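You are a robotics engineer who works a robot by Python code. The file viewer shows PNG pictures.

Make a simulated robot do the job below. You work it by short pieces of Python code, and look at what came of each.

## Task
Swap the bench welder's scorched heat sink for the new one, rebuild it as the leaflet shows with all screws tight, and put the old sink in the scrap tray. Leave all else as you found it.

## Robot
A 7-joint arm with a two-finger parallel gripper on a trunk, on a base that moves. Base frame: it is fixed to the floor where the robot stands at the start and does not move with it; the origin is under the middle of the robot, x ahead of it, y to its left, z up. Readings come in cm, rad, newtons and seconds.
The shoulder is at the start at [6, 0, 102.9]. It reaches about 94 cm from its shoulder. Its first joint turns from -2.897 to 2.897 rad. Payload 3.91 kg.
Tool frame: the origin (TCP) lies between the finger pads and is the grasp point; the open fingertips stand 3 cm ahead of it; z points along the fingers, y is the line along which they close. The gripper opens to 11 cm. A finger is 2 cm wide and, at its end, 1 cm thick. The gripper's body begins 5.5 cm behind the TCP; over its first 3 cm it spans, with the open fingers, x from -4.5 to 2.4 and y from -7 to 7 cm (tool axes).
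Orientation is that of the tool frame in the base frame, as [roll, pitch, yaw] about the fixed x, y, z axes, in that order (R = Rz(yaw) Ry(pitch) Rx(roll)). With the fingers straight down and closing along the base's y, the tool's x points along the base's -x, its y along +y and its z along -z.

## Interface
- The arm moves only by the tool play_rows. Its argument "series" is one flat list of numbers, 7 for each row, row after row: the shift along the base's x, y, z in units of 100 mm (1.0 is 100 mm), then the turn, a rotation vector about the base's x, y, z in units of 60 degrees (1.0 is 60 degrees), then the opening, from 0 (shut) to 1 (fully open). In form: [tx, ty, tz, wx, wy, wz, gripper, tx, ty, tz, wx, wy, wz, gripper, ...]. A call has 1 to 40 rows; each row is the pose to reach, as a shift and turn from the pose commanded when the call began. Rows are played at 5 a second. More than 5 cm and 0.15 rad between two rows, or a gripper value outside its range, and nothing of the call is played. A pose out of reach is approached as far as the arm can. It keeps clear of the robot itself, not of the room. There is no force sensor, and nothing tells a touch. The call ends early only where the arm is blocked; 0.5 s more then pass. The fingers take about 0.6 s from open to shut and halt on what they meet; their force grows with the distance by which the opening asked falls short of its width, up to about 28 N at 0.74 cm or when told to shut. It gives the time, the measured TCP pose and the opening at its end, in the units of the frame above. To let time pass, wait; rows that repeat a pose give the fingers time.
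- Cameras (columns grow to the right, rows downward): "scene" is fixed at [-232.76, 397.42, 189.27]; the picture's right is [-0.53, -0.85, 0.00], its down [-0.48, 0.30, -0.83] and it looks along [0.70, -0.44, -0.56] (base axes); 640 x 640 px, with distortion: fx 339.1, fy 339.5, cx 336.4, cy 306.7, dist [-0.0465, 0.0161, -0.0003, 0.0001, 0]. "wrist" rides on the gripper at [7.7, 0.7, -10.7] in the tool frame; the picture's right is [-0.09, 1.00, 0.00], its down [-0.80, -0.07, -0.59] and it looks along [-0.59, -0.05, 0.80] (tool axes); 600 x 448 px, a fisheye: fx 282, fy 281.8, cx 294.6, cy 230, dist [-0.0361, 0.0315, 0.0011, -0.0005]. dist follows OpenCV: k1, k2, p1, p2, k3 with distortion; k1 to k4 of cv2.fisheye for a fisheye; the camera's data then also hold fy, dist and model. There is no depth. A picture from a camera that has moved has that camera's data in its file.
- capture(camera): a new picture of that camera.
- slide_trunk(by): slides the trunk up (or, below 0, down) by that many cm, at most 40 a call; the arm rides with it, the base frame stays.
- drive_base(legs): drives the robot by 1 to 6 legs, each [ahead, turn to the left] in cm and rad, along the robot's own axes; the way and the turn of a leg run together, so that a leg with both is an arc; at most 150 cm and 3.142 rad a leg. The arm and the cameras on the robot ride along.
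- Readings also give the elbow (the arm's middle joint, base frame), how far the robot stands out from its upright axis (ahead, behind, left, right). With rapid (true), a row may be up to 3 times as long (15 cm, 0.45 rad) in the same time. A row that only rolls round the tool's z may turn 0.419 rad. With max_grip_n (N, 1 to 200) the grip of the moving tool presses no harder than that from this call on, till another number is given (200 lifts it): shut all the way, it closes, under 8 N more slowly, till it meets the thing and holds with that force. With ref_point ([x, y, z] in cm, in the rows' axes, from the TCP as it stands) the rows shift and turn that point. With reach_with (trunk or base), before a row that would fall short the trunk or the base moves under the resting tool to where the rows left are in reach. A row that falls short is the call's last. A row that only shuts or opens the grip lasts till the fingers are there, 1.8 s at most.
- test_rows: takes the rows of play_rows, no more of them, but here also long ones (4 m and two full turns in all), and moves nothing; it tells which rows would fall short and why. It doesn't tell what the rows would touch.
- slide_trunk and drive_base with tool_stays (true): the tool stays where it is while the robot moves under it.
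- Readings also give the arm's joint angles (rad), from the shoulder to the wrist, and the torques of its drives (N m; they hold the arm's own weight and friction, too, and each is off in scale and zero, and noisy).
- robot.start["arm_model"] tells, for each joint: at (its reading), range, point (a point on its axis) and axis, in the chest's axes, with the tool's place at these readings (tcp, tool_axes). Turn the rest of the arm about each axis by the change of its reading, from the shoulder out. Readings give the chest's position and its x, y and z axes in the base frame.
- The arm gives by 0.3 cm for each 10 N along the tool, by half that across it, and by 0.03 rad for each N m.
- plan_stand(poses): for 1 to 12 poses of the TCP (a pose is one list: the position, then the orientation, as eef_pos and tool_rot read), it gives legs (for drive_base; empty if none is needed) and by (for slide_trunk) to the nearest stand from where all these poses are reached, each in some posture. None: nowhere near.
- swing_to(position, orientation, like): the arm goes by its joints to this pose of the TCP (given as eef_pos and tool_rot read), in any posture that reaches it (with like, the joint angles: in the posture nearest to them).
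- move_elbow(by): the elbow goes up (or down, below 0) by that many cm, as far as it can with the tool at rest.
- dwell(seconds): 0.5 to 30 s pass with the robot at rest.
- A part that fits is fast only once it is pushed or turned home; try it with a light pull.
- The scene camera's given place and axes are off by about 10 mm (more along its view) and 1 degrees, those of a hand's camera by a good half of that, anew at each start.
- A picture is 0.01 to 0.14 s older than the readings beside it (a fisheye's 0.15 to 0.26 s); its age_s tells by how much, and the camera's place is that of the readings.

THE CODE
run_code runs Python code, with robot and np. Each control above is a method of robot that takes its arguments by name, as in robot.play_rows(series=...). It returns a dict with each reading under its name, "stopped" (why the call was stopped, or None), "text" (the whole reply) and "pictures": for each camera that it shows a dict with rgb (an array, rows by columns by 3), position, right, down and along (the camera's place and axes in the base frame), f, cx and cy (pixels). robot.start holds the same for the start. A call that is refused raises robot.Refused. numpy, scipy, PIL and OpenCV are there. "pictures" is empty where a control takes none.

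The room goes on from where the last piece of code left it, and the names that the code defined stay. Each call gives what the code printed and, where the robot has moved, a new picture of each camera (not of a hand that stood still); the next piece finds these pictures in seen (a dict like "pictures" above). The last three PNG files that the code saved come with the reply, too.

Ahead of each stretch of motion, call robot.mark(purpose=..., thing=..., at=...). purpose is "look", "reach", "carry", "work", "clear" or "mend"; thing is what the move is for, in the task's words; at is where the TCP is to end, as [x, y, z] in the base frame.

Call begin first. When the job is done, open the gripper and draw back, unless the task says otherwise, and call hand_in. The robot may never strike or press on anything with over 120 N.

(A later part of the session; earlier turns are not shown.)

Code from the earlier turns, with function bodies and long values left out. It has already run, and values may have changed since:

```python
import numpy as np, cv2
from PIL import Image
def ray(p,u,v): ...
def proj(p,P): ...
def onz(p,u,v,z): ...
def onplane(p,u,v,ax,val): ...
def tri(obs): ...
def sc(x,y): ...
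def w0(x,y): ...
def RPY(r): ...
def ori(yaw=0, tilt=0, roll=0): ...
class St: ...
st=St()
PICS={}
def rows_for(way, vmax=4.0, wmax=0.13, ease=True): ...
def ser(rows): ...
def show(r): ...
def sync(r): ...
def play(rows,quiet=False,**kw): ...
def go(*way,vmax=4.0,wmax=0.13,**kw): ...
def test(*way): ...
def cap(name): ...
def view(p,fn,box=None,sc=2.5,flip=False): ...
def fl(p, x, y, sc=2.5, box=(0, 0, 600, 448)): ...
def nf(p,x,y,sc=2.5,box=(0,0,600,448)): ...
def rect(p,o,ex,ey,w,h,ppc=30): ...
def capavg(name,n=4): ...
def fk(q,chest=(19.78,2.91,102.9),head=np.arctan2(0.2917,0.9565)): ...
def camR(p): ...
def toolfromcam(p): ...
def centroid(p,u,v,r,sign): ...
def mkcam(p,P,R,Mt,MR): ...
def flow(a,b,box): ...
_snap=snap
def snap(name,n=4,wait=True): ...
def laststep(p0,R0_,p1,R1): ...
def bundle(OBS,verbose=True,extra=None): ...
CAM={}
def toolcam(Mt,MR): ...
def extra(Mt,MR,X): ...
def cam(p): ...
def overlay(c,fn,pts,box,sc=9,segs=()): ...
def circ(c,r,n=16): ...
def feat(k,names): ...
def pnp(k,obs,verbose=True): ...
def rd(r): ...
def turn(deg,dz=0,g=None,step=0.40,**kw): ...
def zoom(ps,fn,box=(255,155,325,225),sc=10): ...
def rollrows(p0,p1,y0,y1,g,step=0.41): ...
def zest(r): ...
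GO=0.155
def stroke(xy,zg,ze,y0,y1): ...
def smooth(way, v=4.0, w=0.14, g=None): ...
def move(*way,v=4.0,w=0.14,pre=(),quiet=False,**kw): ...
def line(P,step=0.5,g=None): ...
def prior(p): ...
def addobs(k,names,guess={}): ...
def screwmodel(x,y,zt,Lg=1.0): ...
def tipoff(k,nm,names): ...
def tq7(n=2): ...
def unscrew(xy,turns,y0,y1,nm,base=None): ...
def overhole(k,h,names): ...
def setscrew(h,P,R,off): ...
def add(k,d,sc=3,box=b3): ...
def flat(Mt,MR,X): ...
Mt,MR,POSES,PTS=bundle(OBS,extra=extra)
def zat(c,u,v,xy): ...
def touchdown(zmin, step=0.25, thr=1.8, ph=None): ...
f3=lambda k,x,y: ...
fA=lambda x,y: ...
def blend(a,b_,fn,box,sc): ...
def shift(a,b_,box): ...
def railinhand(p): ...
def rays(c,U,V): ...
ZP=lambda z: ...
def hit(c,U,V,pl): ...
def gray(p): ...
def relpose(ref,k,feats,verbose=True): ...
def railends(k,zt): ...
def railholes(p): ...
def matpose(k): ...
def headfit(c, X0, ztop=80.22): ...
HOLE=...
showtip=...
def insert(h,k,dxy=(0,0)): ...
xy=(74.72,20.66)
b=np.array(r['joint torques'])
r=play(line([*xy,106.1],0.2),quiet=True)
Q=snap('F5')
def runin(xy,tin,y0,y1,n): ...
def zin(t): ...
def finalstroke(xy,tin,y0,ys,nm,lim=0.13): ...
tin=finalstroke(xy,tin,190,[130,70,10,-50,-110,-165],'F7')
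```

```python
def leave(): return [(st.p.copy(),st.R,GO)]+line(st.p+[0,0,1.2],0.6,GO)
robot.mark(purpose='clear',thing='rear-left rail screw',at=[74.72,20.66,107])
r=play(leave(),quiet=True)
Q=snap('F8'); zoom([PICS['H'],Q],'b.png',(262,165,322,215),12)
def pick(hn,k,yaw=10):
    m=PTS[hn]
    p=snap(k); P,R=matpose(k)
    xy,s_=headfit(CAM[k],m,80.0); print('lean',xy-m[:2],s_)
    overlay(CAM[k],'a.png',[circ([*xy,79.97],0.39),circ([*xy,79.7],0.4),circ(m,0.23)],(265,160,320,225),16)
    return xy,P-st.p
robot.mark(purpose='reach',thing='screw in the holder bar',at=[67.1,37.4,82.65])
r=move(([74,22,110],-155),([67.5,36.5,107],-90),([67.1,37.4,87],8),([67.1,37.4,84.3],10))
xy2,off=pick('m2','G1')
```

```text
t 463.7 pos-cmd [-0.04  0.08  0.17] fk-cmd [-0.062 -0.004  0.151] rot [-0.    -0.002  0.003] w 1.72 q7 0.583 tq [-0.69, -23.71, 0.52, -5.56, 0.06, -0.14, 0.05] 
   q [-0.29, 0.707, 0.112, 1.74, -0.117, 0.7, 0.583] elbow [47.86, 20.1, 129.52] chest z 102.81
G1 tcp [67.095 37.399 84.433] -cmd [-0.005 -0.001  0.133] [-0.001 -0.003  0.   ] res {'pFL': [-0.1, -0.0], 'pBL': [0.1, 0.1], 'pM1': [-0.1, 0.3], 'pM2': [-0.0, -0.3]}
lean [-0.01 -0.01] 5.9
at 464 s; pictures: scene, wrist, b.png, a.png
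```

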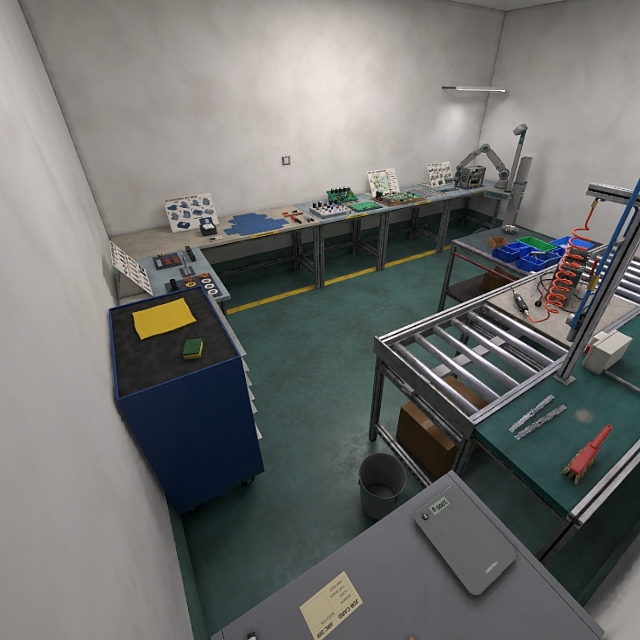

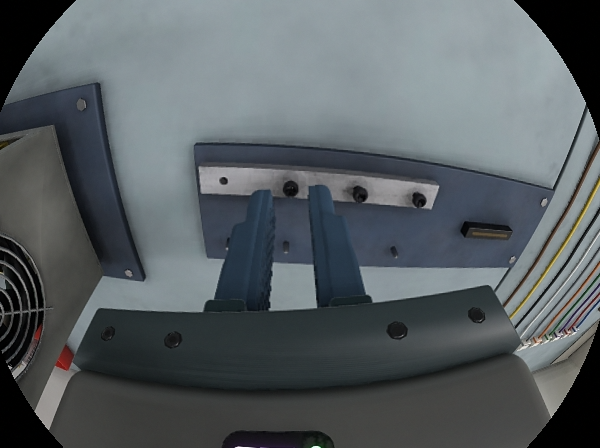

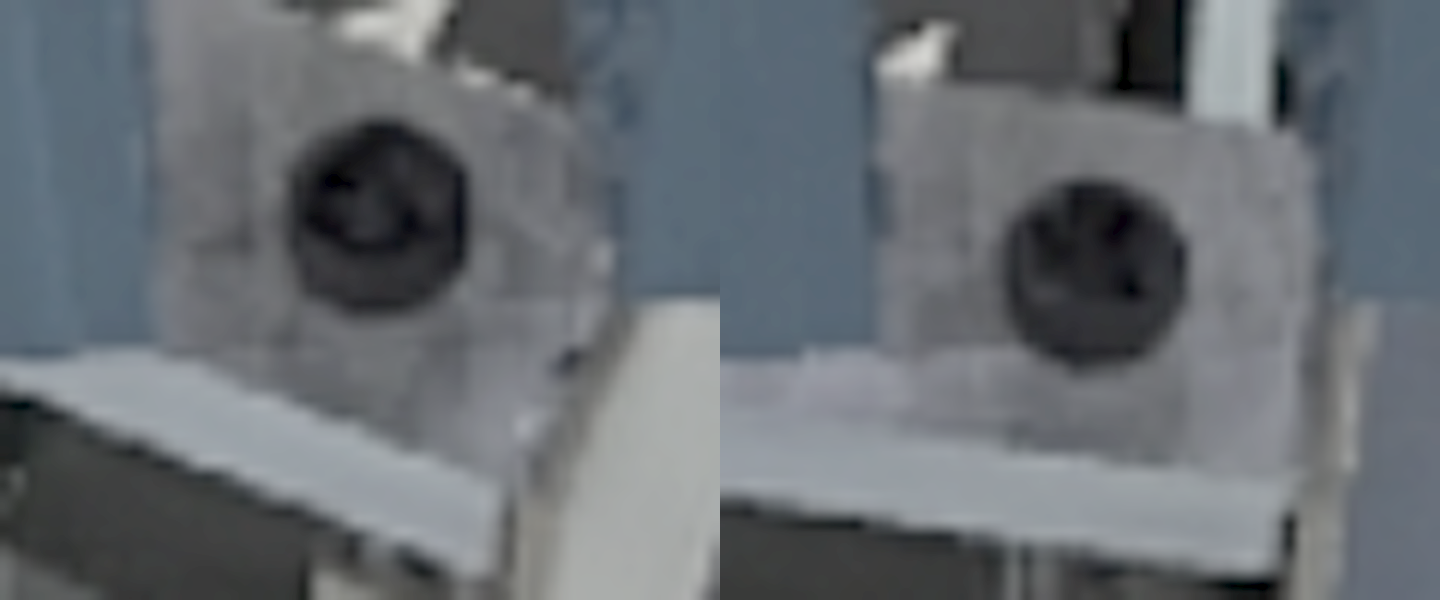

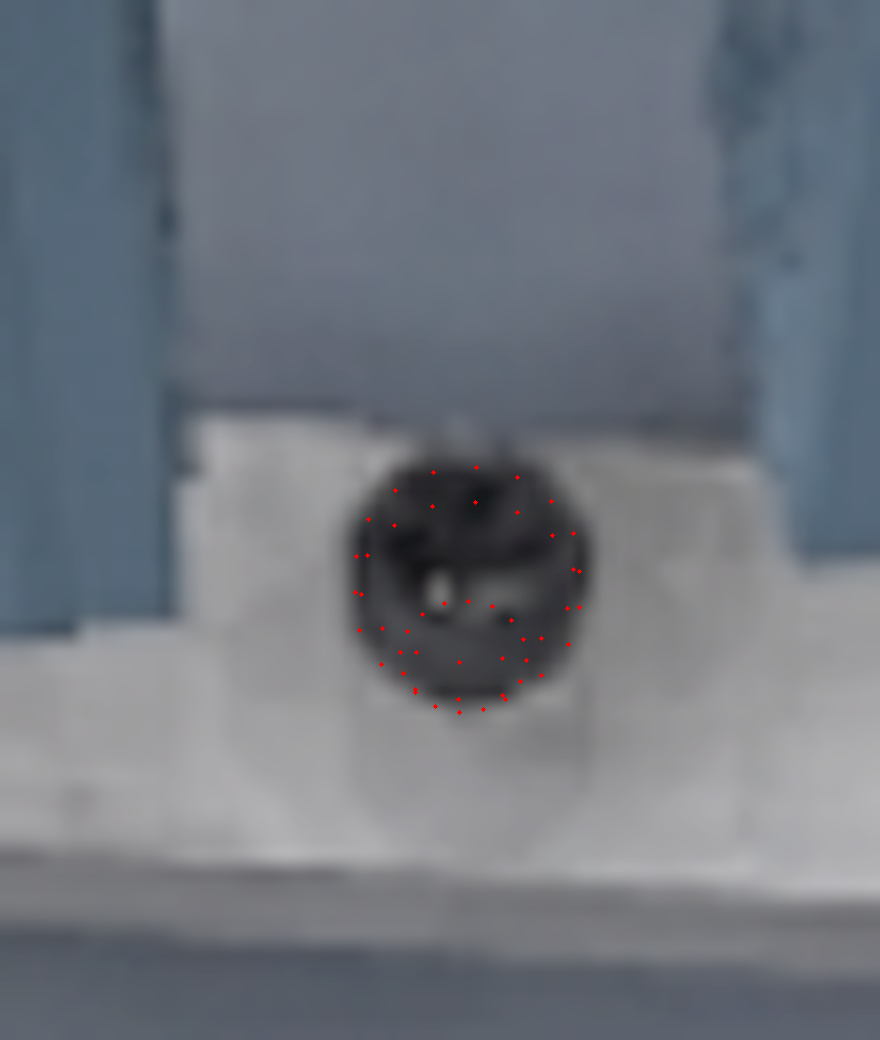

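```python
def grab(xy,off):
    t=np.array([xy[0]-off[0],xy[1]-off[1],82.7-off[2]*0.7])
    r=play(line(t,0.6)+[(t,st.R,0.0)],quiet=True); rd(r); return r['gripper_width']>0.6
if grab(xy2,off):
    h=HOLE['FL']
    robot.mark(purpose='carry',thing='front-left rail screw',at=[h[0],h[1],106])
    r=move(([66.8,36,108.5],95),([63.9,21.2,110],178),([h[0]-0.04,h[1],107.15],185),pre=line(st.p+[0,0,1.2],0.6))
    Q=snap('G3'); rd(st.last)
    FLF=['pBL','pFL','pM1','pM2','m1','hF2','hB1']
    P,R=pnp('G3',feat('G3',FLF)); showtip('G3',h)
```

```text
t 465.6 pos-cmd [-0.066  0.112  0.113] fk-cmd [0.016 0.048 0.19 ] rot [-0.    -0.002  0.001] w 0.75 q7 0.588 tq [-0.09, -24.33, 1.02, -5.34, -0.01, -0.08, 0.02] 
t 471.3 pos-cmd [-0.09  -0.065  0.06 ] fk-cmd [ 0.044 -0.049  0.065] rot [-0.004 -0.003  0.001] w 0.75 q7 -2.705 tq [0.09, -12.11, 1.24, -6.96, 0.09, -0.12, 0.05] 
   q [0.592, 0.168, 0.768, 1.911, -0.134, 1.115, -2.705] elbow [34.79, 4.57, 140.09] chest z 102.98
t 471.8 pos-cmd [-0.07  -0.075  0.07 ] fk-cmd [ 0.035 -0.033  0.065] rot [-0.004 -0.003 -0.   ] w 0.75 q7 -2.704 tq [-0.4, -11.54, 1.41, -7.25, -0.05, -0.06, 0.05] 
G3 tcp [ 63.843  20.546 107.249] -cmd [ 0.103 -0.029  0.099] [-0.004  0.001  0.002] res {'pBL': [2.4, 0.0], 'pFL': [2.2, -0.0], 'pM1': [-0.1, 0.1], 'pM2': [-0.1, 0.0], 'm1': [-0.2, 0.2], 'hF2': [-0.1, 0.0], 'hB1': [-0.1, -0.3]}
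tip [ 63.842  20.519 103.299] hole [ 63.78   20.575 102.72 ]
at 472 s; pictures: scene, wrist, a.png
```

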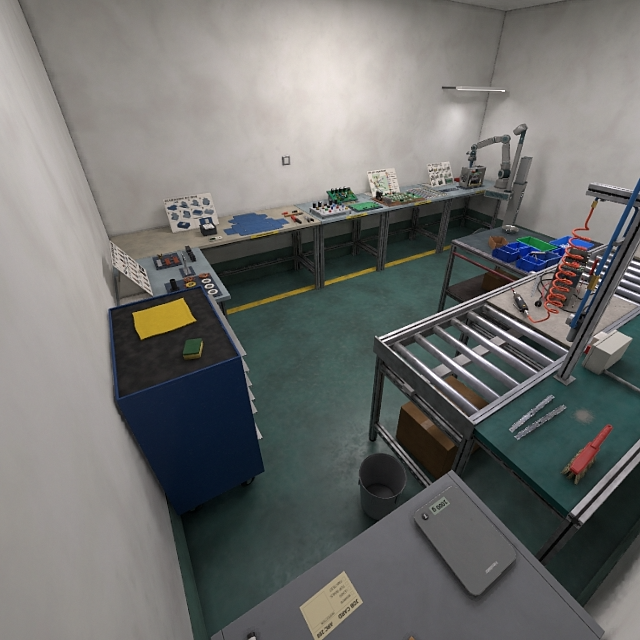

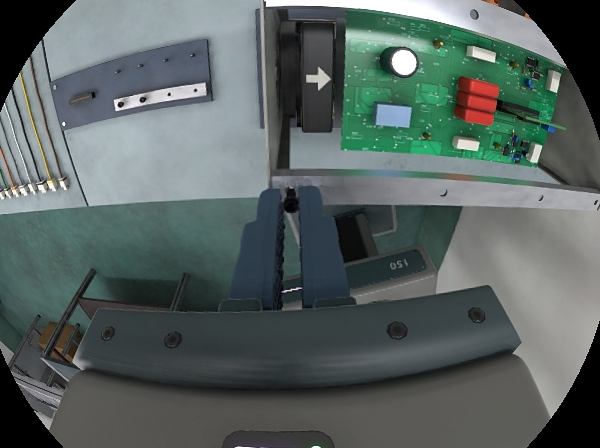

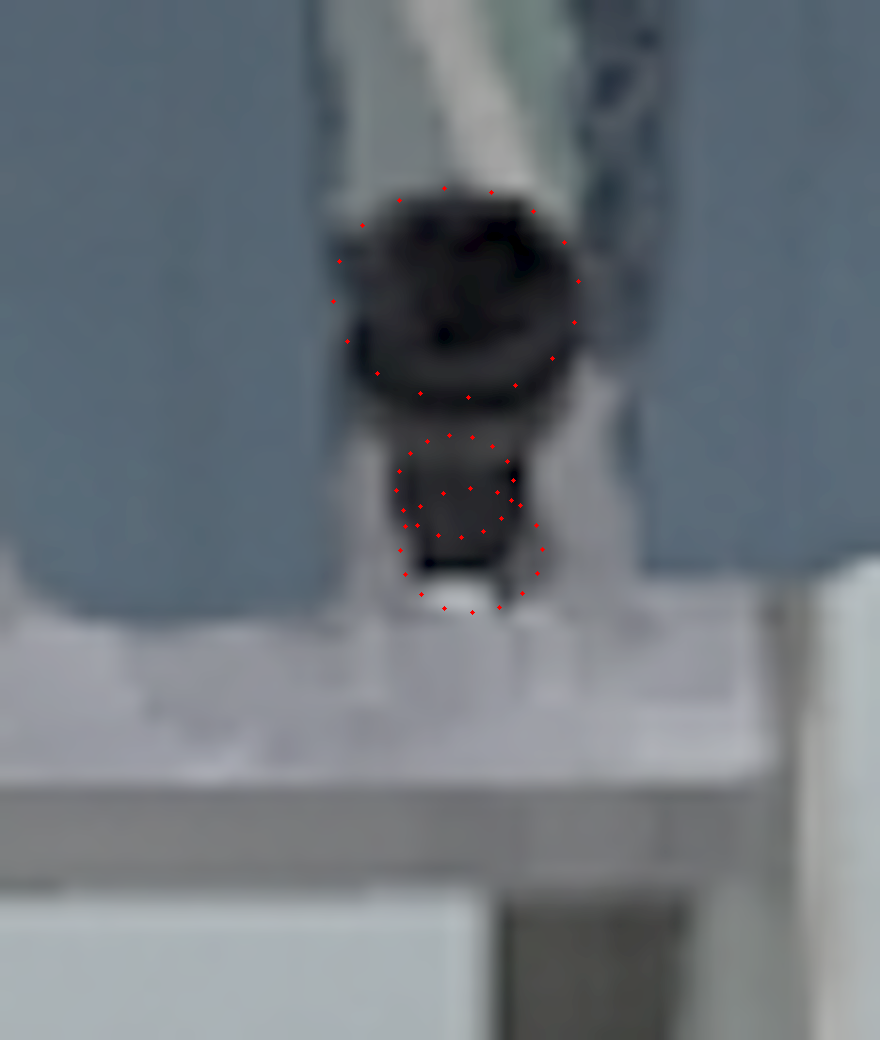

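```python
FLF=['pM1','pM2','m1','m2','hF2','hB1']
P,R=pnp('G3',feat('G3',FLF))
Q=_snap('G3',12); P,R=pnp('G3',feat('G3',FLF))
GAM=0.45; showtip('G3',h); zoom([PICS['F3'],PICS['G3']],'b.png',(275,178,307,218),22); GAM=0.6
```

```text
G3 tcp [ 63.839  20.566 107.267] -cmd [ 0.099 -0.009  0.117] [-0.004  0.     0.002] res {'pM1': [0.1, 0.0], 'pM2': [0.1, -0.1], 'm1': [0.1, 0.1], 'm2': [-0.2, 0.3], 'hF2': [-0.1, -0.1], 'hB1': [0.1, -0.2]}
G3 tcp [ 63.839  20.566 107.267] -cmd [ 0.099 -0.009  0.117] [-0.004  0.     0.002] res {'pM1': [0.1, -0.0], 'pM2': [0.1, -0.1], 'm1': [0.1, 0.1], 'm2': [-0.2, 0.3], 'hF2': [-0.1, -0.1], 'hB1': [0.1, -0.2]}
tip [ 63.838  20.54  103.317] hole [ 63.78   20.575 102.72 ]
at 472 s; pictures: a.png, b.png
```

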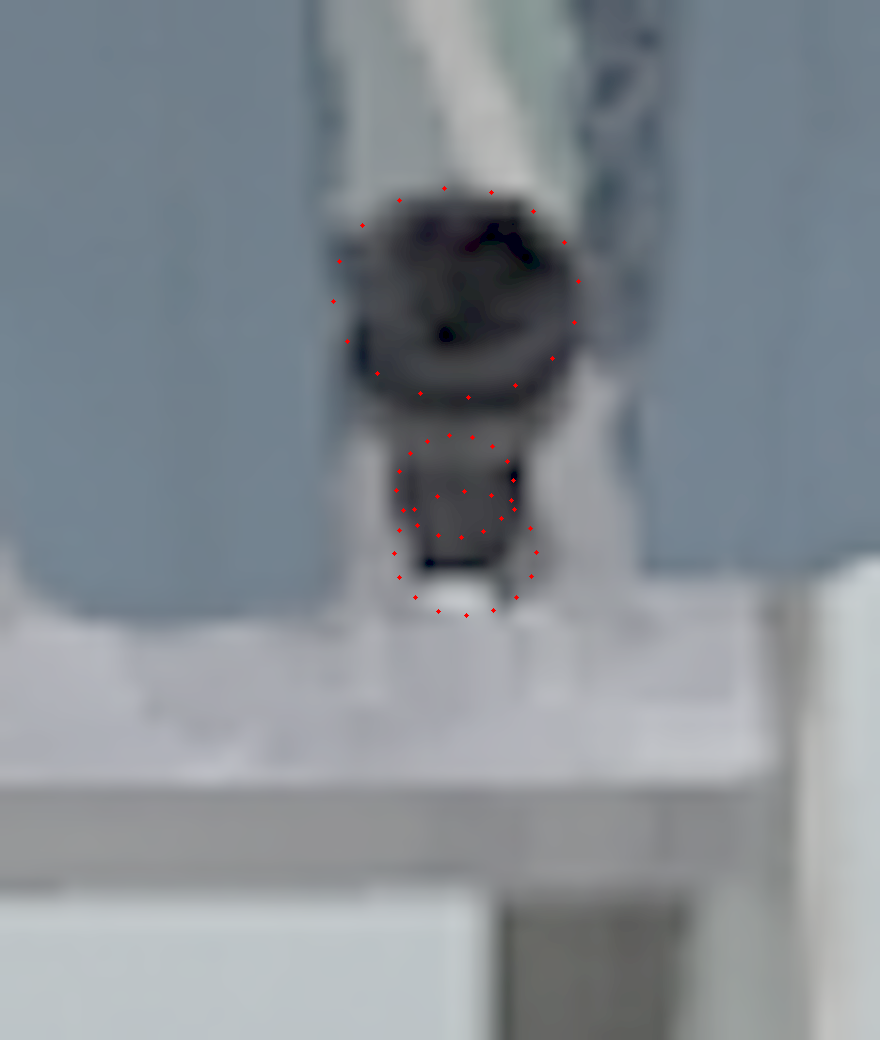

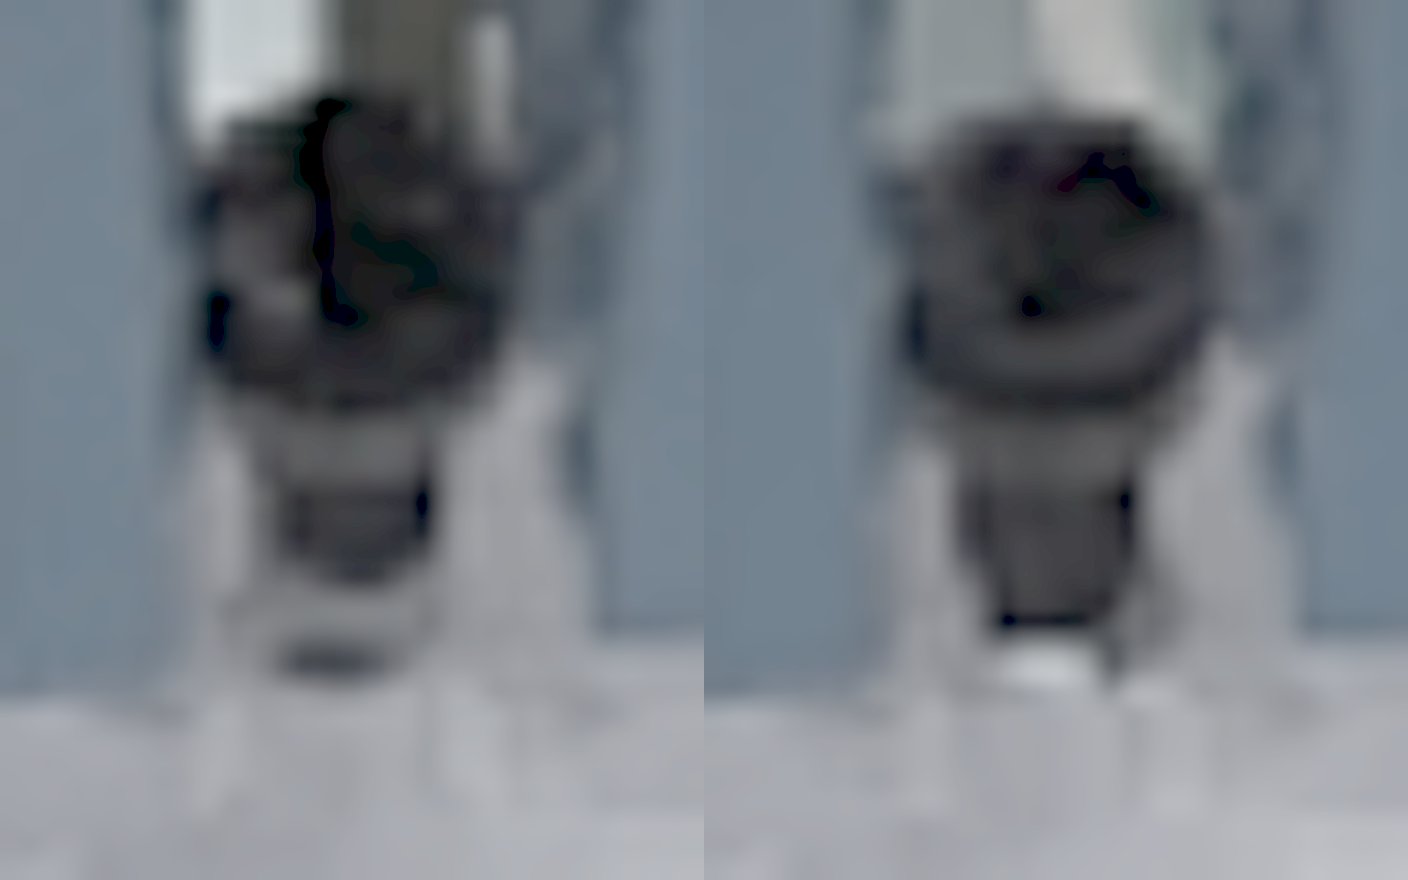

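```python
TIP=np.array([0.07,0.01,4.02])
ok,z0=insert(h,'G3',(0,0.01))
Q=snap('G4'); rd(st.last); P,R=pnp('G4',feat('G4',FLF)); showtip('G4',h)
def start(xy,y1):
    zs=st.p[2]
    r=play(rollrows(st.p,[*xy,zs-0.12],st.yaw,y1,0.0),quiet=True); t=(st.yaw-y1)/360; st.yaw=y1; rd(r); b=np.array(r['joint torques'])
    r=play(line([*xy,zs+0.22],0.2),quiet=True); rd(r); d=np.array(r['joint torques'])-b; print('pull',d)
    return t,d[1]+d[3]<-4
if ok and (P+R.apply(TIP))[2]<102.2:
    robot.mark(purpose='work',thing='front-left rail screw',at=[h[0],h[1],105.8])
    xy=(63.76,20.59)
    tin,held=start(xy,-150); print(tin,held)
```

```text
t 472.8 pos-cmd [-0.132  0.066  0.177] fk-cmd [ 0.007 -0.022 -0.008] rot [-0.003 -0.001 -0.   ] w 0.75 q7 -2.695 tq [-0.7, -12.55, 1.25, -6.78, -0.04, -0.14, 0.08] 
z0 106.6228922758017 dtq [-0.3  -1.01 -0.16  0.47  0.01 -0.08  0.03]
t 473.4 pos-cmd [ 0.028 -0.064  0.187] fk-cmd [ 0.082 -0.127  0.16 ] rot [-0.004 -0.004 -0.   ] w 0.75 q7 -2.691 tq [-0.98, -9.75, 1.34, -5.34, 0.18, -0.01, 0.06] 
dtq [-0.58  1.79 -0.07  1.91  0.23  0.05  0.01]
t 473.9 pos-cmd [ 0.028 -0.074  0.187] fk-cmd [ 0.063 -0.095  0.16 ] rot [-0.004 -0.004 -0.   ] w 0.75 q7 -2.691 tq [-0.44, -10.96, 1.46, -5.73, 0.19, -0.01, 0.07] 
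G4 tcp [ 63.747  20.537 106.086] -cmd [ 0.135 -0.077  0.183] [-0.004 -0.001  0.001] res {'pM1': [-0.0, -0.1], 'pM2': [-0.0, 0.0], 'm1': [0.1, 0.1], 'm2': [0.0, 0.2], 'hF2': [-0.1, -0.1], 'hB1': [0.0, -0.1]}
tip [ 63.822  20.518 102.066] hole [ 63.78   20.575 102.72 ]
t 478.0 pos-cmd [-0.18  -0.02   0.227] fk-cmd [-0.059 -0.03   0.162] rot [-0.006 -0.001  0.   ] w 0.75 q7 3.025 tq [-0.6, -12.1, 0.56, -6.02, 0.38, -0.59, 0.04] 
t 478.6 pos-cmd [-0.17  -0.01  -0.113] fk-cmd [-0.077 -0.039 -0.03 ] rot [-0.007  0.003 -0.005] w 0.75 q7 3.025 tq [-1.48, -17.17, 0.89, -9.05, 0.31, -0.35, 0.07] 
pull [-0.88 -5.07  0.33 -3.03 -0.07  0.24  0.03]
0.9305555555555556 True
at 479 s; pictures: scene, wrist, a.png
```

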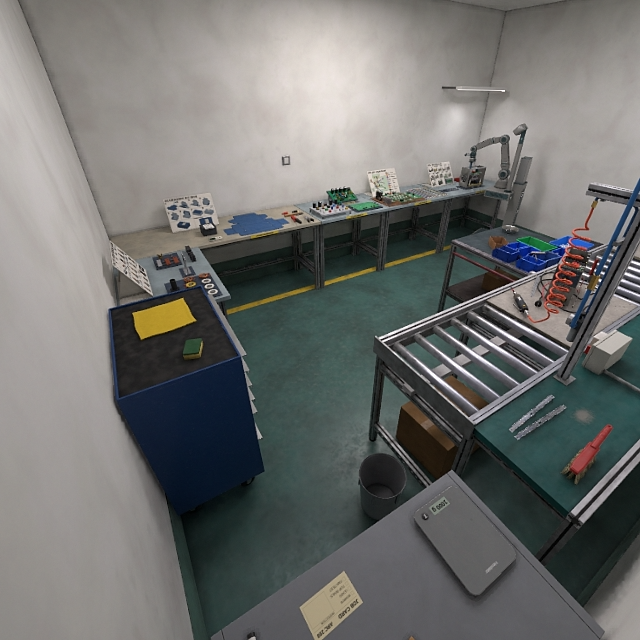

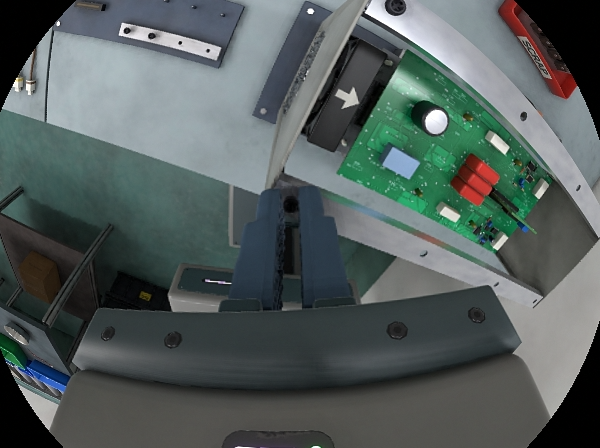

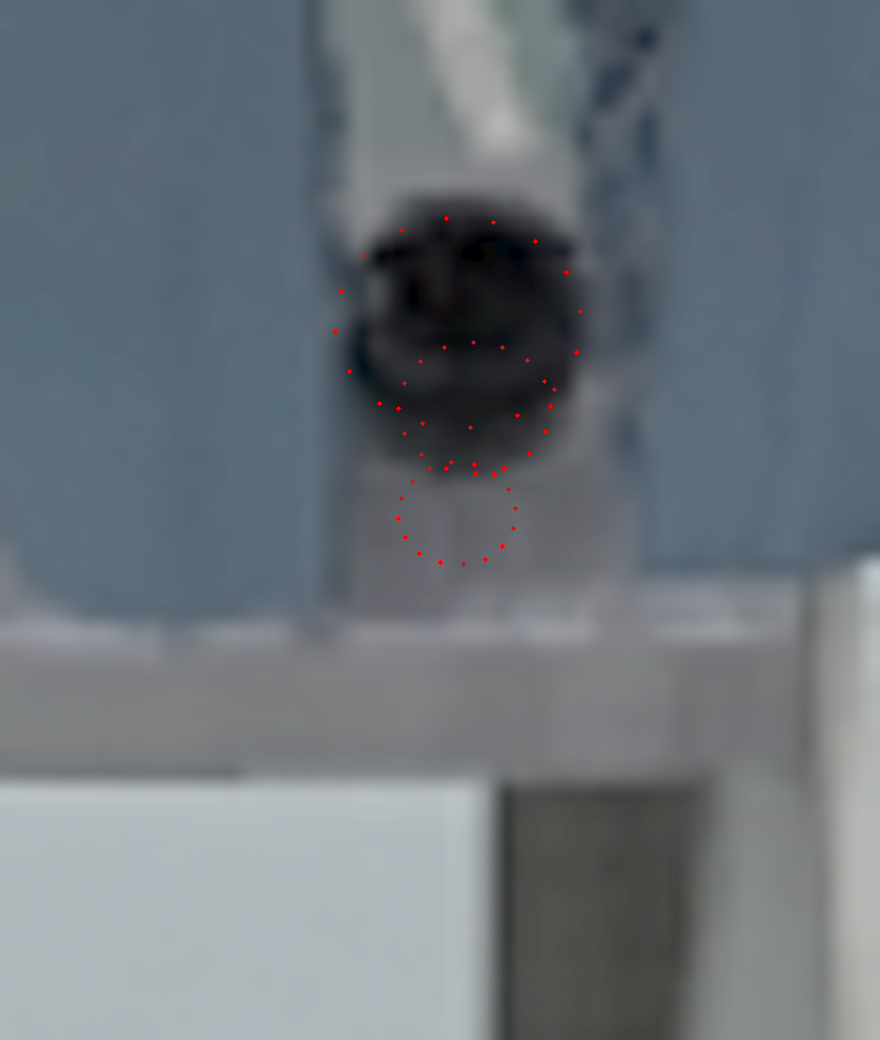

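```python
def zin(t): return 105.77+0.07*max(0,5.3-t)
tin=runin(xy,tin,193,-148,4); print(tin)
r=stroke(xy,zin(tin),zin(tin+0.14),193,143); tin+=50/360
def slowturn(xy,tin,n,deg,nm):
    ps=[];out=[]
    for i in range(n):
        y0=st.yaw;t1=tin+deg/360
        fr=[0.3,0.6,0.82,0.94,1.0]
        r=play([(np.array([*xy,zin(t1)]),ori(y0-deg*f),0.) for f in fr],quiet=True);st.yaw=y0-deg;tin=t1
        p=snap(nm+str(i));ps.append(p);L=st.last
        print('turns',round(tin,2),'t7',r['joint torques'][6],L['joint torques'][6],'w',L['gripper_width'],'off',(zest(L)-st.p),'yawerr',round((RPY(L['tool_rot'])*st.R.inv()).as_rotvec()[2],4))
        out.append((r['joint torques'][6]+L['joint torques'][6])/2)
    zoom(ps,'a.png',(270,180,312,222),min(10,int(1800/42/len(ps)))); return tin,out
tin,out=slowturn(xy,tin,7,30,'G5')
```

```text
t 486.6 pos-cmd [-0.12  0.06  0.1 ] fk-cmd [-0.057  0.036  0.11 ] rot [-0.     0.001  0.003] w 0.76 q7 2.965 tq [-0.28, -14.12, 0.48, -7.14, 0.13, -0.1, 0.11] 
t 494.6 pos-cmd [-0.12   0.02   0.197] fk-cmd [-0.018 -0.038  0.119] rot [-0.001  0.002  0.   ] w 0.77 q7 2.958 tq [-0.52, -14.09, 0.14, -7.28, 0.09, -0.09, 0.07] 
t 503.2 pos-cmd [-0.11   0.    -0.017] fk-cmd [-0.001 -0.05   0.006] rot [-0.007  0.004  0.001] w 0.8 q7 2.965 tq [-0.03, -15.82, 0.52, -8.32, 0.07, -0.16, 0.0] 
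t 511.0 pos-cmd [-0.11  -0.01   0.099] fk-cmd [-0.049 -0.051  0.081] rot [ 0.001  0.003 -0.003] w 0.75 q7 2.955 tq [0.1, -14.45, -0.01, -5.96, -0.26, 0.25, 0.02] 
4.719444444444444
t 516.9 pos-cmd [-0.13  -0.02   0.089] fk-cmd [-0.074  0.015  0.047] rot [-0.     0.004 -0.   ] w 0.76 q7 -2.046 tq [-0.25, -11.61, 0.81, -6.13, -0.12, -0.12, 0.06] 
turns 4.94 t7 0.02 0.0 w 0.76 off [-0.079  0.023  0.102] yawerr 0.0014
turns 5.02 t7 0.06 0.09 w 0.79 off [-0.068 -0.005  0.052] yawerr -0.001
turns 5.11 t7 0.06 0.07 w 0.75 off [-0.041 -0.017  0.053] yawerr -0.0004
turns 5.19 t7 0.1 0.04 w 0.76 off [-0.035 -0.026  0.017] yawerr 0.0022
turns 5.27 t7 0.08 0.1 w 0.74 off [-0.025 -0.001  0.047] yawerr -0.0004
turns 5.36 t7 0.08 0.09 w 0.74 off [-0.072  0.016  0.03 ] yawerr 0.0012
turns 5.44 t7 0.05 0.07 w 0.72 off [-0.074 -0.042  0.035] yawerr 0.0038
at 529 s; pictures: scene, wrist, a.png
```

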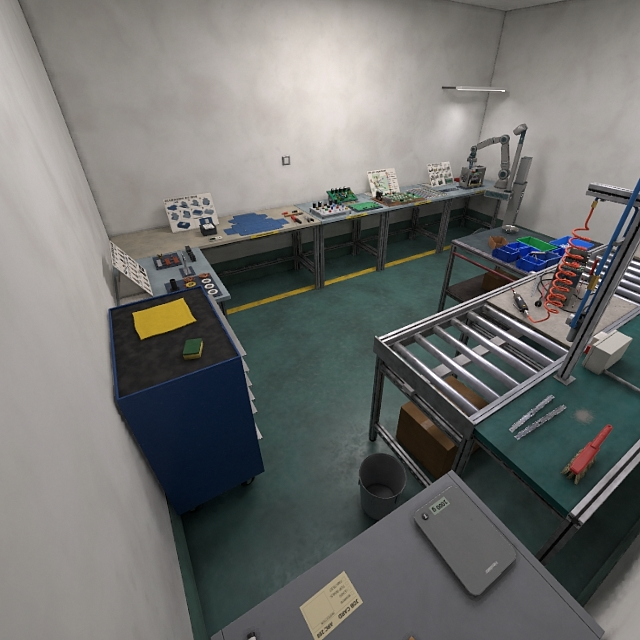

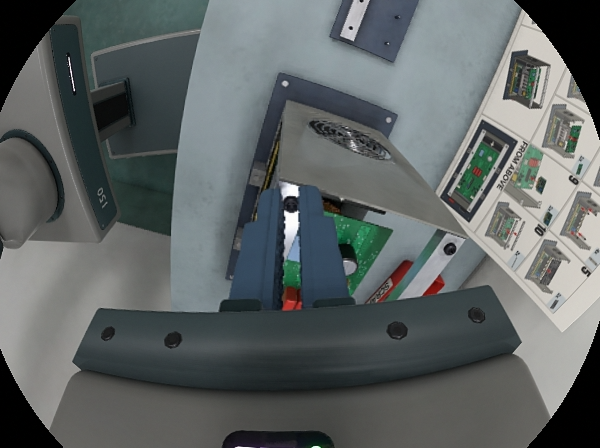

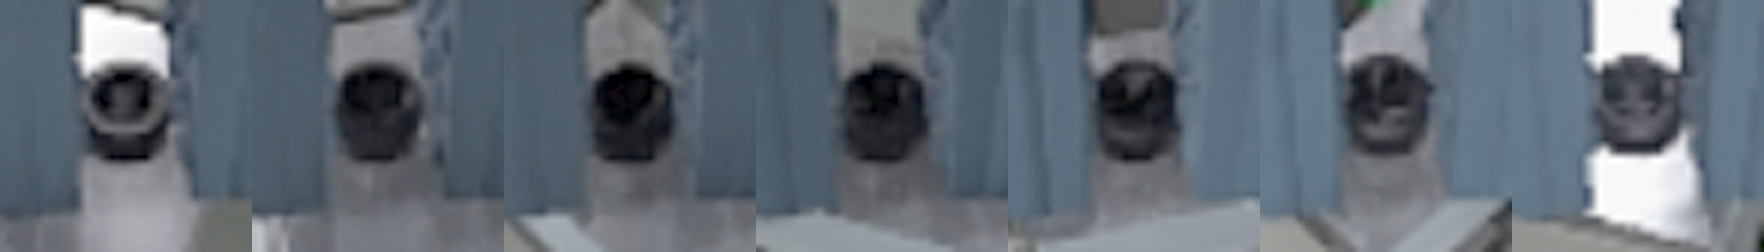

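```python
def headviews(nm,keys,fn):
    tiles=[];X=HOLE[nm]+[0,0,0.3]
    for k in keys:
        p=PICS[k];c=CAM[k] if k in CAM else cam(p);c=dict(c);c['rgb']=p['rgb']
        u,v=proj(c,X)[0];d=X-c['position'];
        t=rect(c,[X[0]+0.7,X[1]+0.7,X[2]],[0,-1,0],[-1,0,0],1.4,1.4,170).astype(float).mean(2)
        cen=t[60:180,60:180];lo,hi=np.percentile(cen,1),np.percentile(cen,92)
        t=np.clip((t-lo)/(hi-lo+8),0,1)**0.7*255;t=np.dstack([t]*3).astype(np.uint8).copy()
        cv2.putText(t,'%s %s %.0f'%(nm,k,np.degrees(np.arccos(-d[2]/np.linalg.norm(d)))),(2,14),0,0.5,(255,0,0),1);tiles.append(t)
    return np.concatenate(tiles,1)
rows=[headviews('BL',['D','E','F','G2','H','I','T'][:6]+['E'],0),headviews('BL',['F8','G55','G56','G54','F73','F72','F71'],0),headviews('FL',['D','E','F','Q','J','B','E'],0),headviews('FL',['G50','G51','G52','G53','G54','G55','G56'],0),headviews('BR',['R2','R30','S','D','R2','R30','S'],0),headviews('FR',['R','R2','D','R','R','R','R'],0)]
Image.fromarray(np.concatenate(rows,0)).save('a.png')
```

```text
at 529 s; pictures: a.png
```

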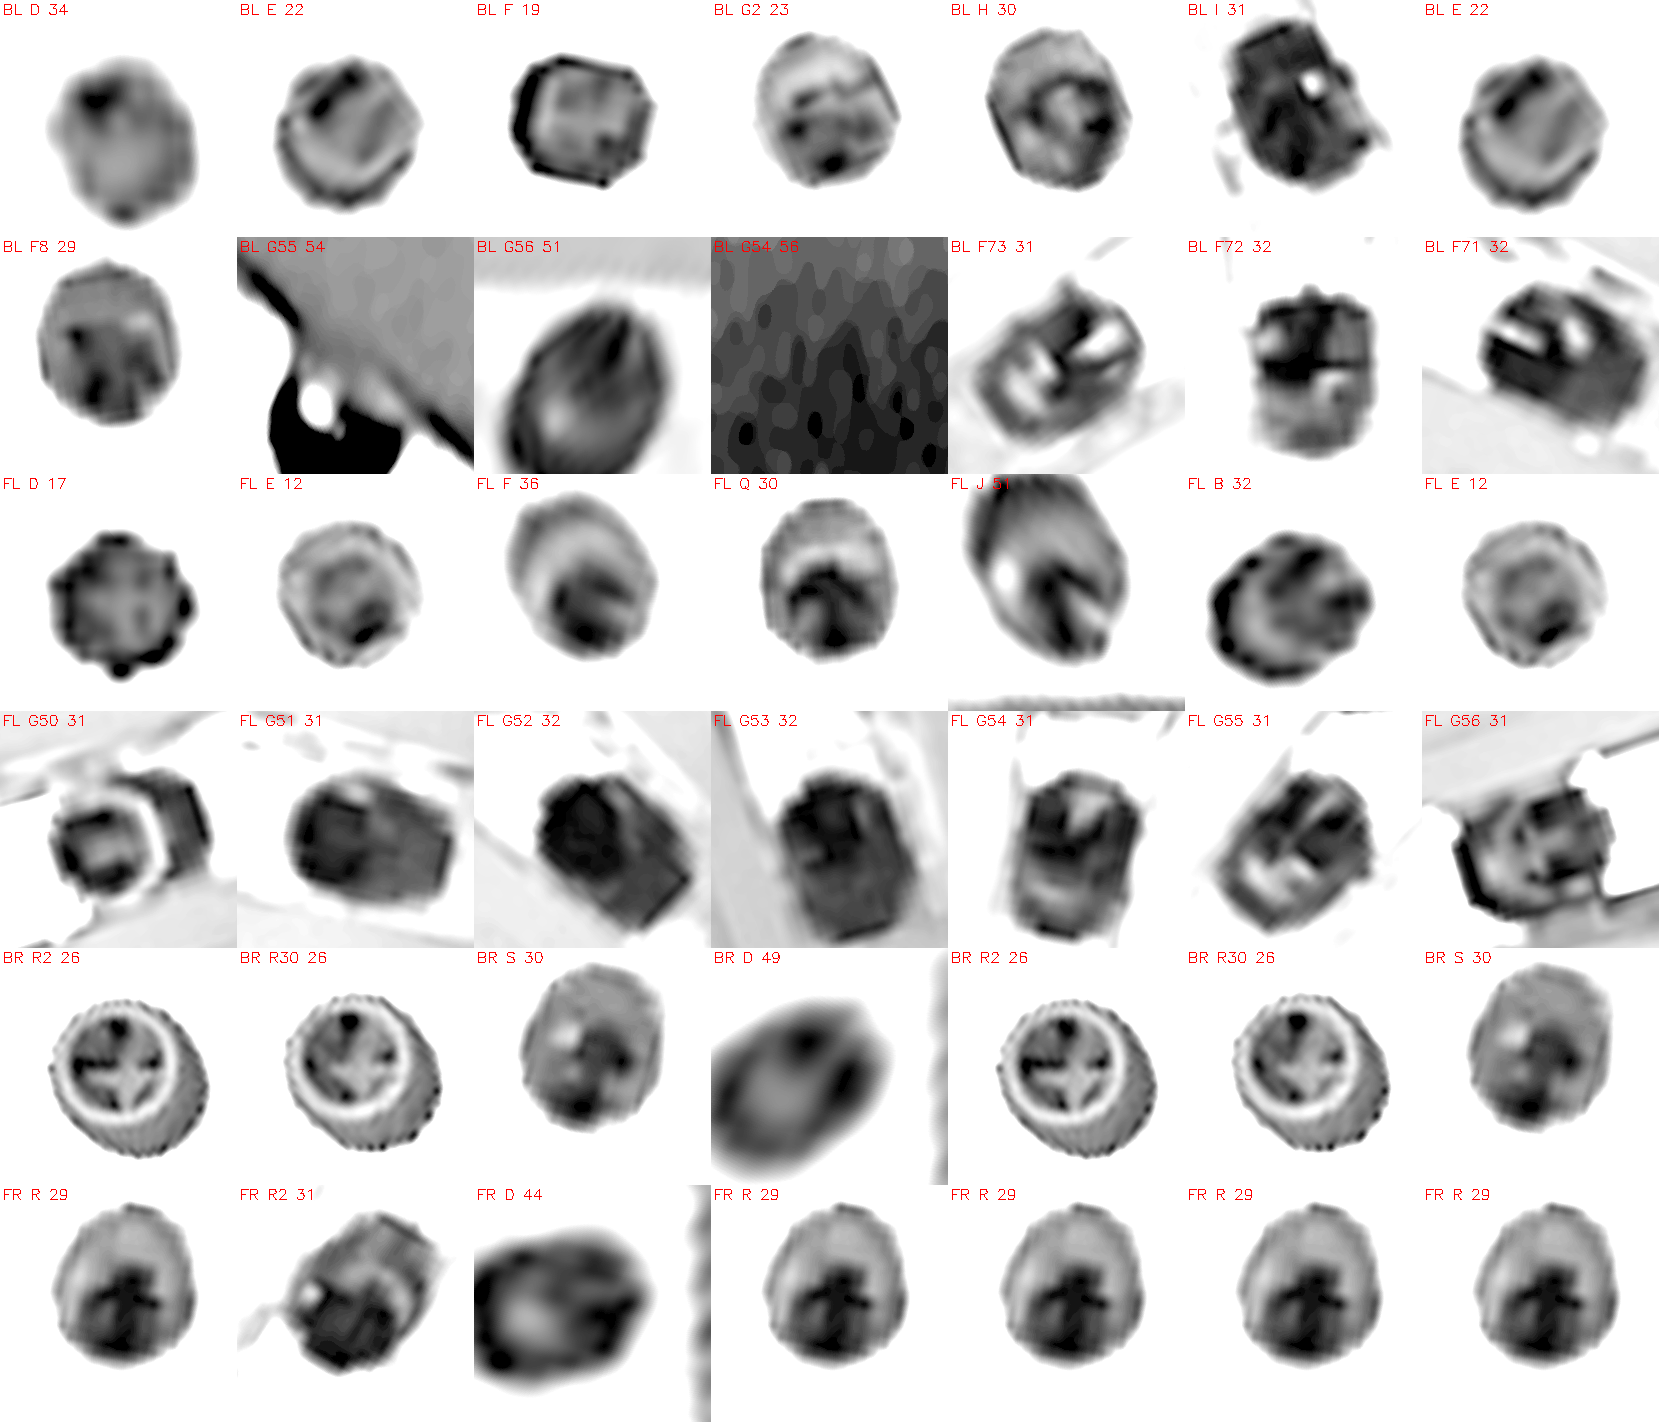

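```python
r=play(rollrows(st.p,st.p,st.yaw,-135,0.0,0.25),quiet=True); st.yaw=-135; rd(r)
Q=snap('G6',10)
robot.mark(purpose='clear',thing='front-left rail screw',at=[63.76,20.59,106.6])
r=play([(st.p.copy(),st.R,GO)]+line(st.p+[0,0,0.8],0.4,GO),quiet=True)
Q=snap('G7',10)
Image.fromarray(np.concatenate([headviews('BL',['G6','G7','F8'],0),headviews('FL',['G6','G7','Q'],0)],0)).resize((1428,952)).save('a.png')
```

```text
t 530.8 pos-cmd [-0.31 -0.27  0.04] fk-cmd [-0.23  -0.159 -0.053] rot [-0.012  0.008 -0.002] w 0.73 q7 2.747 tq [-1.94, -12.64, 1.46, -8.99, 0.92, -1.83, 0.09]
at 533 s; pictures: scene, wrist, a.png
```

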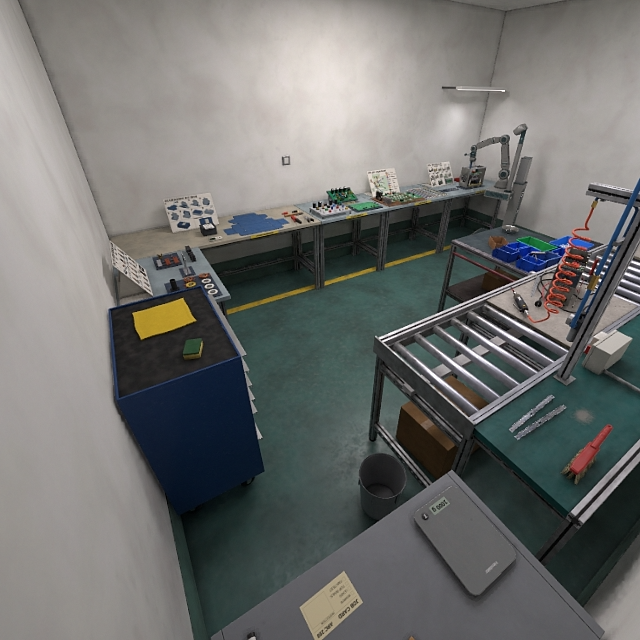

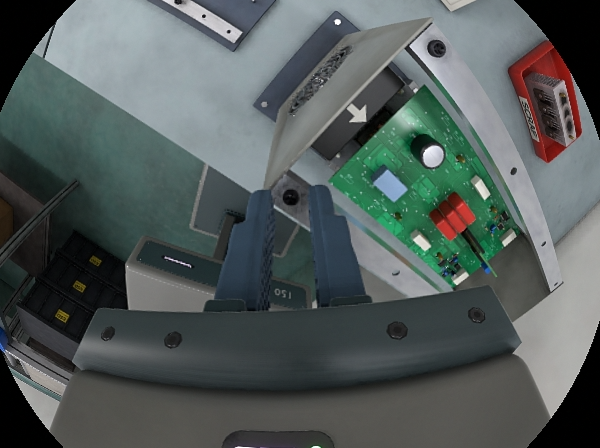

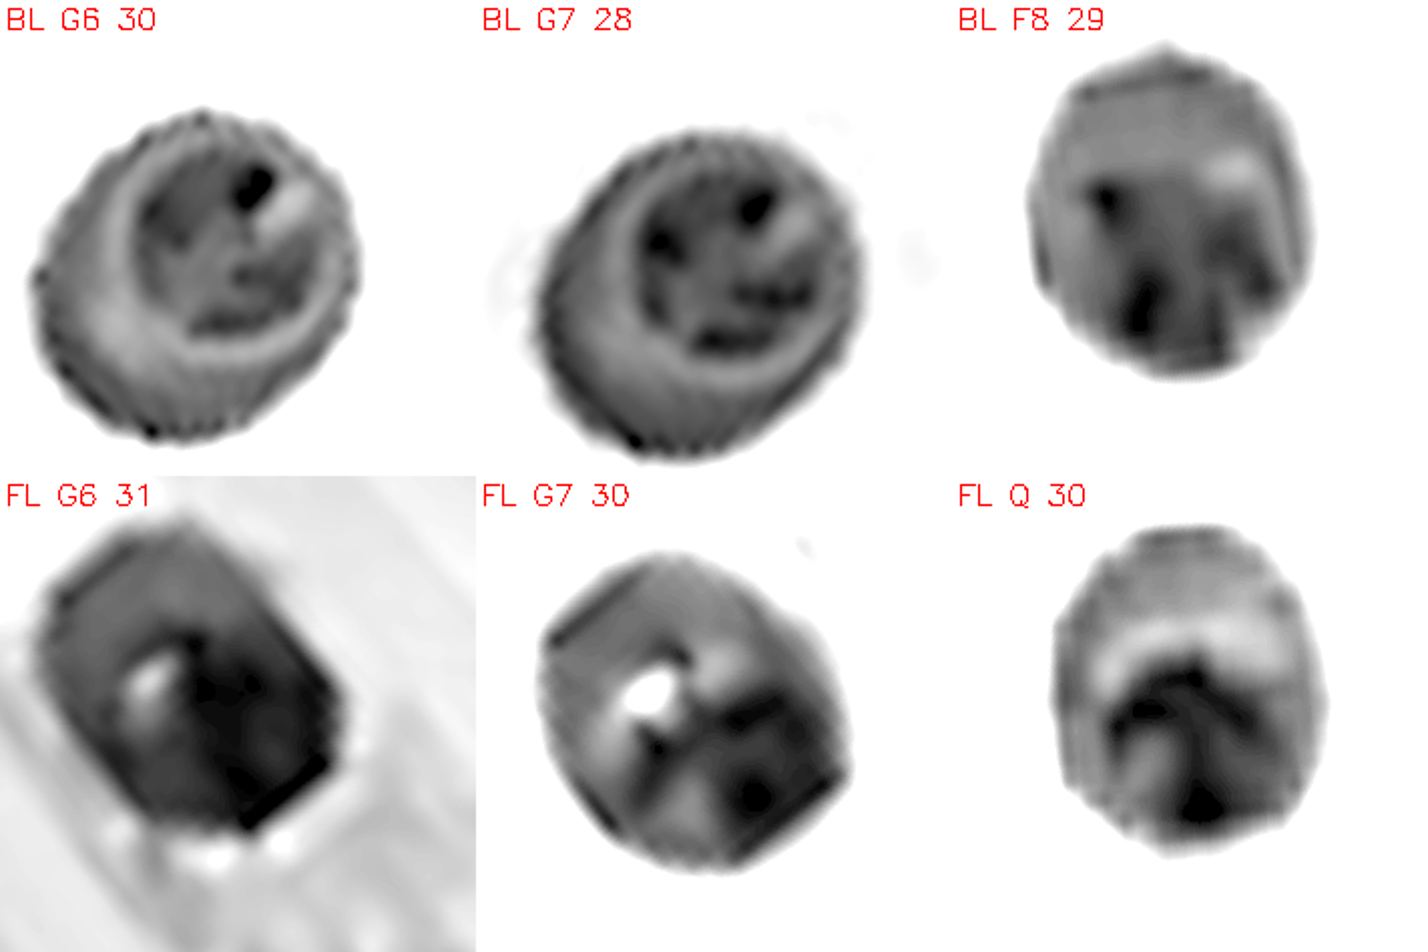

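```python
robot.mark(purpose='reach',thing='screw in the holder bar',at=[67.08,41.36,82.65])
r=move(([64,22,110],-128),([66.8,40,107],-70),([67.08,41.38,87],8),([67.08,41.38,84.3],10))
def matpose(k): return pnp(k,feat(k,['pFL','pBL','pM1','pM2','m1','m2']))
xy3,off=pick('m3','H1')
```

```text
t 537.4 pos-cmd [-0.07  0.01 -0.05] fk-cmd [ 0.061 -0.012  0.026] rot [ 0.003 -0.003  0.002] w 1.72 q7 0.864 tq [-0.39, -25.72, 2.47, -5.08, -0.02, -0.15, 0.04] 
   q [-0.134, 0.799, 0.422, 1.639, -0.426, 0.789, 0.864] elbow [51.82, 18.77, 126.72] chest z 102.87
H1 tcp [67.06  41.349 84.347] -cmd [-0.02  -0.031  0.047] [ 0.005 -0.003  0.   ] res {'pFL': [-0.1, -0.0], 'pBL': [0.2, 0.1], 'pM1': [-0.1, 0.3], 'pM2': [0.1, -0.0], 'm1': [-0.0, 0.0], 'm2': [0.0, -0.2]}
lean [0.07 0.03] 5.1
at 538 s; pictures: scene, wrist, a.png
```

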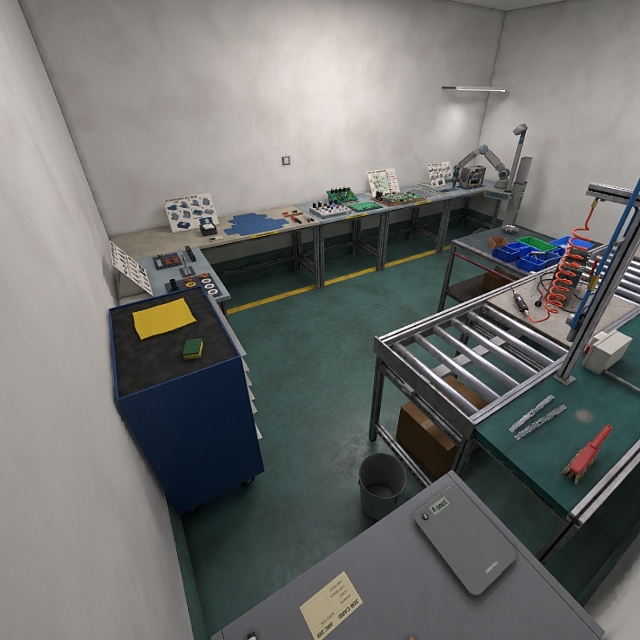

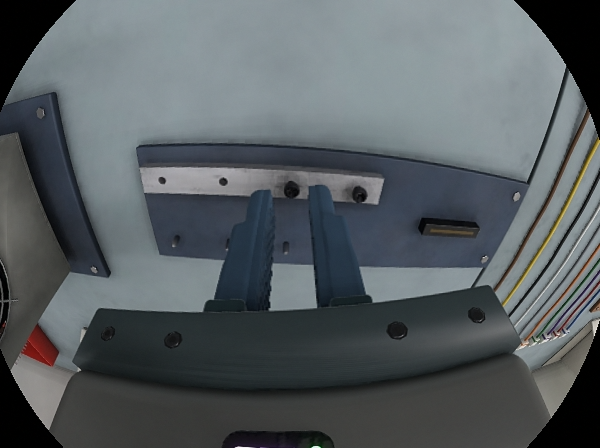

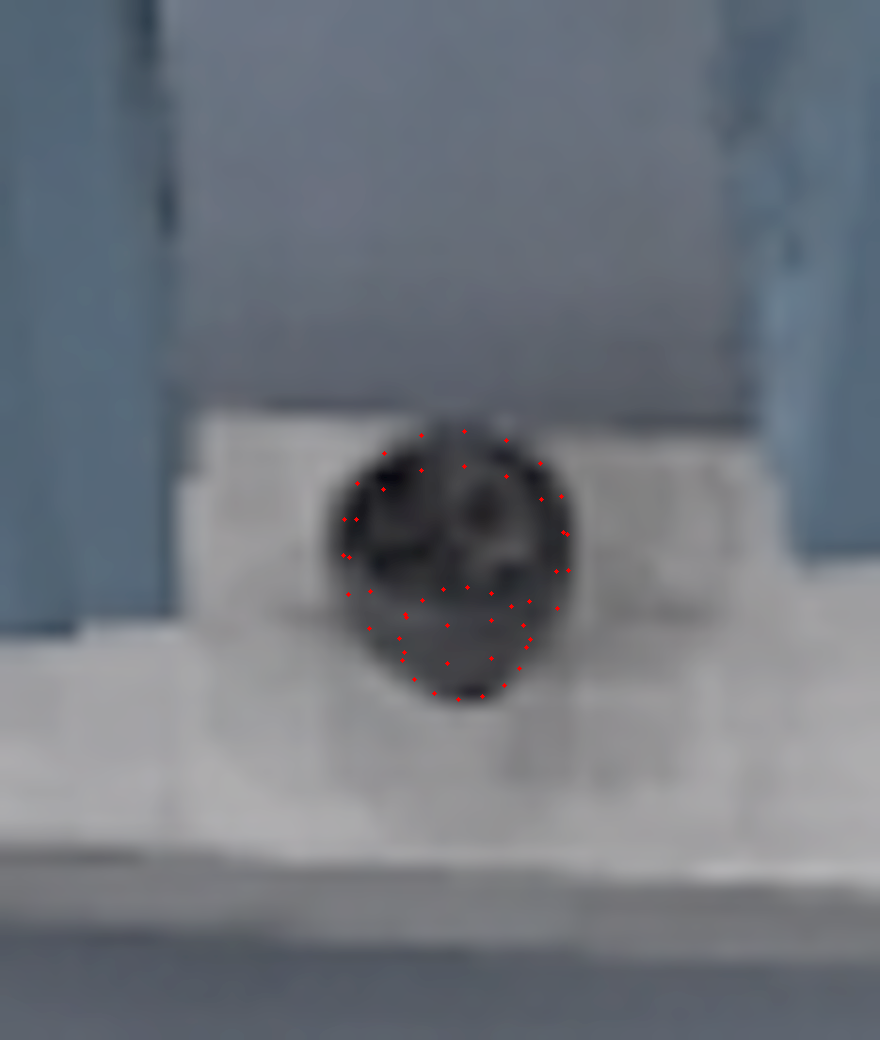

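```python
if grab((xy3+PTS['m3'][:2])/2,off):
    h=HOLE['FR']
    robot.mark(purpose='carry',thing='front-right rail screw',at=[h[0],h[1],106])
    r=move(([66.8,39,109.5],55),([64,-7.5,110],143),([h[0]-0.04,h[1],107.15],150),pre=line(st.p+[0,0,1.2],0.6))
    Q=snap('H3',8); rd(st.last)
    FRF=['pFR','pBR','hF2','hB1','hB2']
    TIP=np.array([0.03,0.01,4.0])
    P,R=pnp('H3',feat('H3',FRF)); GAM=0.5; showtip('H3',h)
```

```text
t 539.4 pos-cmd [-0.109  0.024  0.103] fk-cmd [-0.121  0.007 -0.038] rot [ 0.003 -0.003  0.002] w 0.8 q7 0.873 tq [-0.2, -25.18, 2.63, -5.2, -0.01, -0.05, 0.04] 
t 544.5 pos-cmd [-0.06   0.045  0.09 ] fk-cmd [-0.028  0.047 -0.036] rot [0.002 0.    0.005] w 0.8 q7 -2.85 tq [-0.48, -11.23, 0.99, -7.36, -0.1, 0.0, 0.05] 
   q [1.333, 0.145, 0.766, 1.936, -0.11, 1.105, -2.85] elbow [31.66, -0.93, 140.0] chest z 102.87
t 545.0 pos-cmd [-0.05   0.095  0.14 ] fk-cmd [0.003 0.077 0.091] rot [ 0.004  0.001 -0.   ] w 0.8 q7 -2.845 tq [-0.48, -11.21, 1.29, -6.94, -0.01, -0.08, 0.07] 
H3 tcp [ 63.947  -8.789 107.228] -cmd [0.017 0.026 0.078] [ 0.002  0.002 -0.001] res {'pFR': [0.0, 0.1], 'pBR': [-0.0, 0.0], 'hF2': [-0.1, 0.1], 'hB1': [-0.1, 0.2], 'hB2': [0.2, -0.6]}
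tip [ 63.961  -8.803 103.228] hole [ 63.97   -8.815 102.72 ]
at 545 s; pictures: scene, wrist, a.png
```

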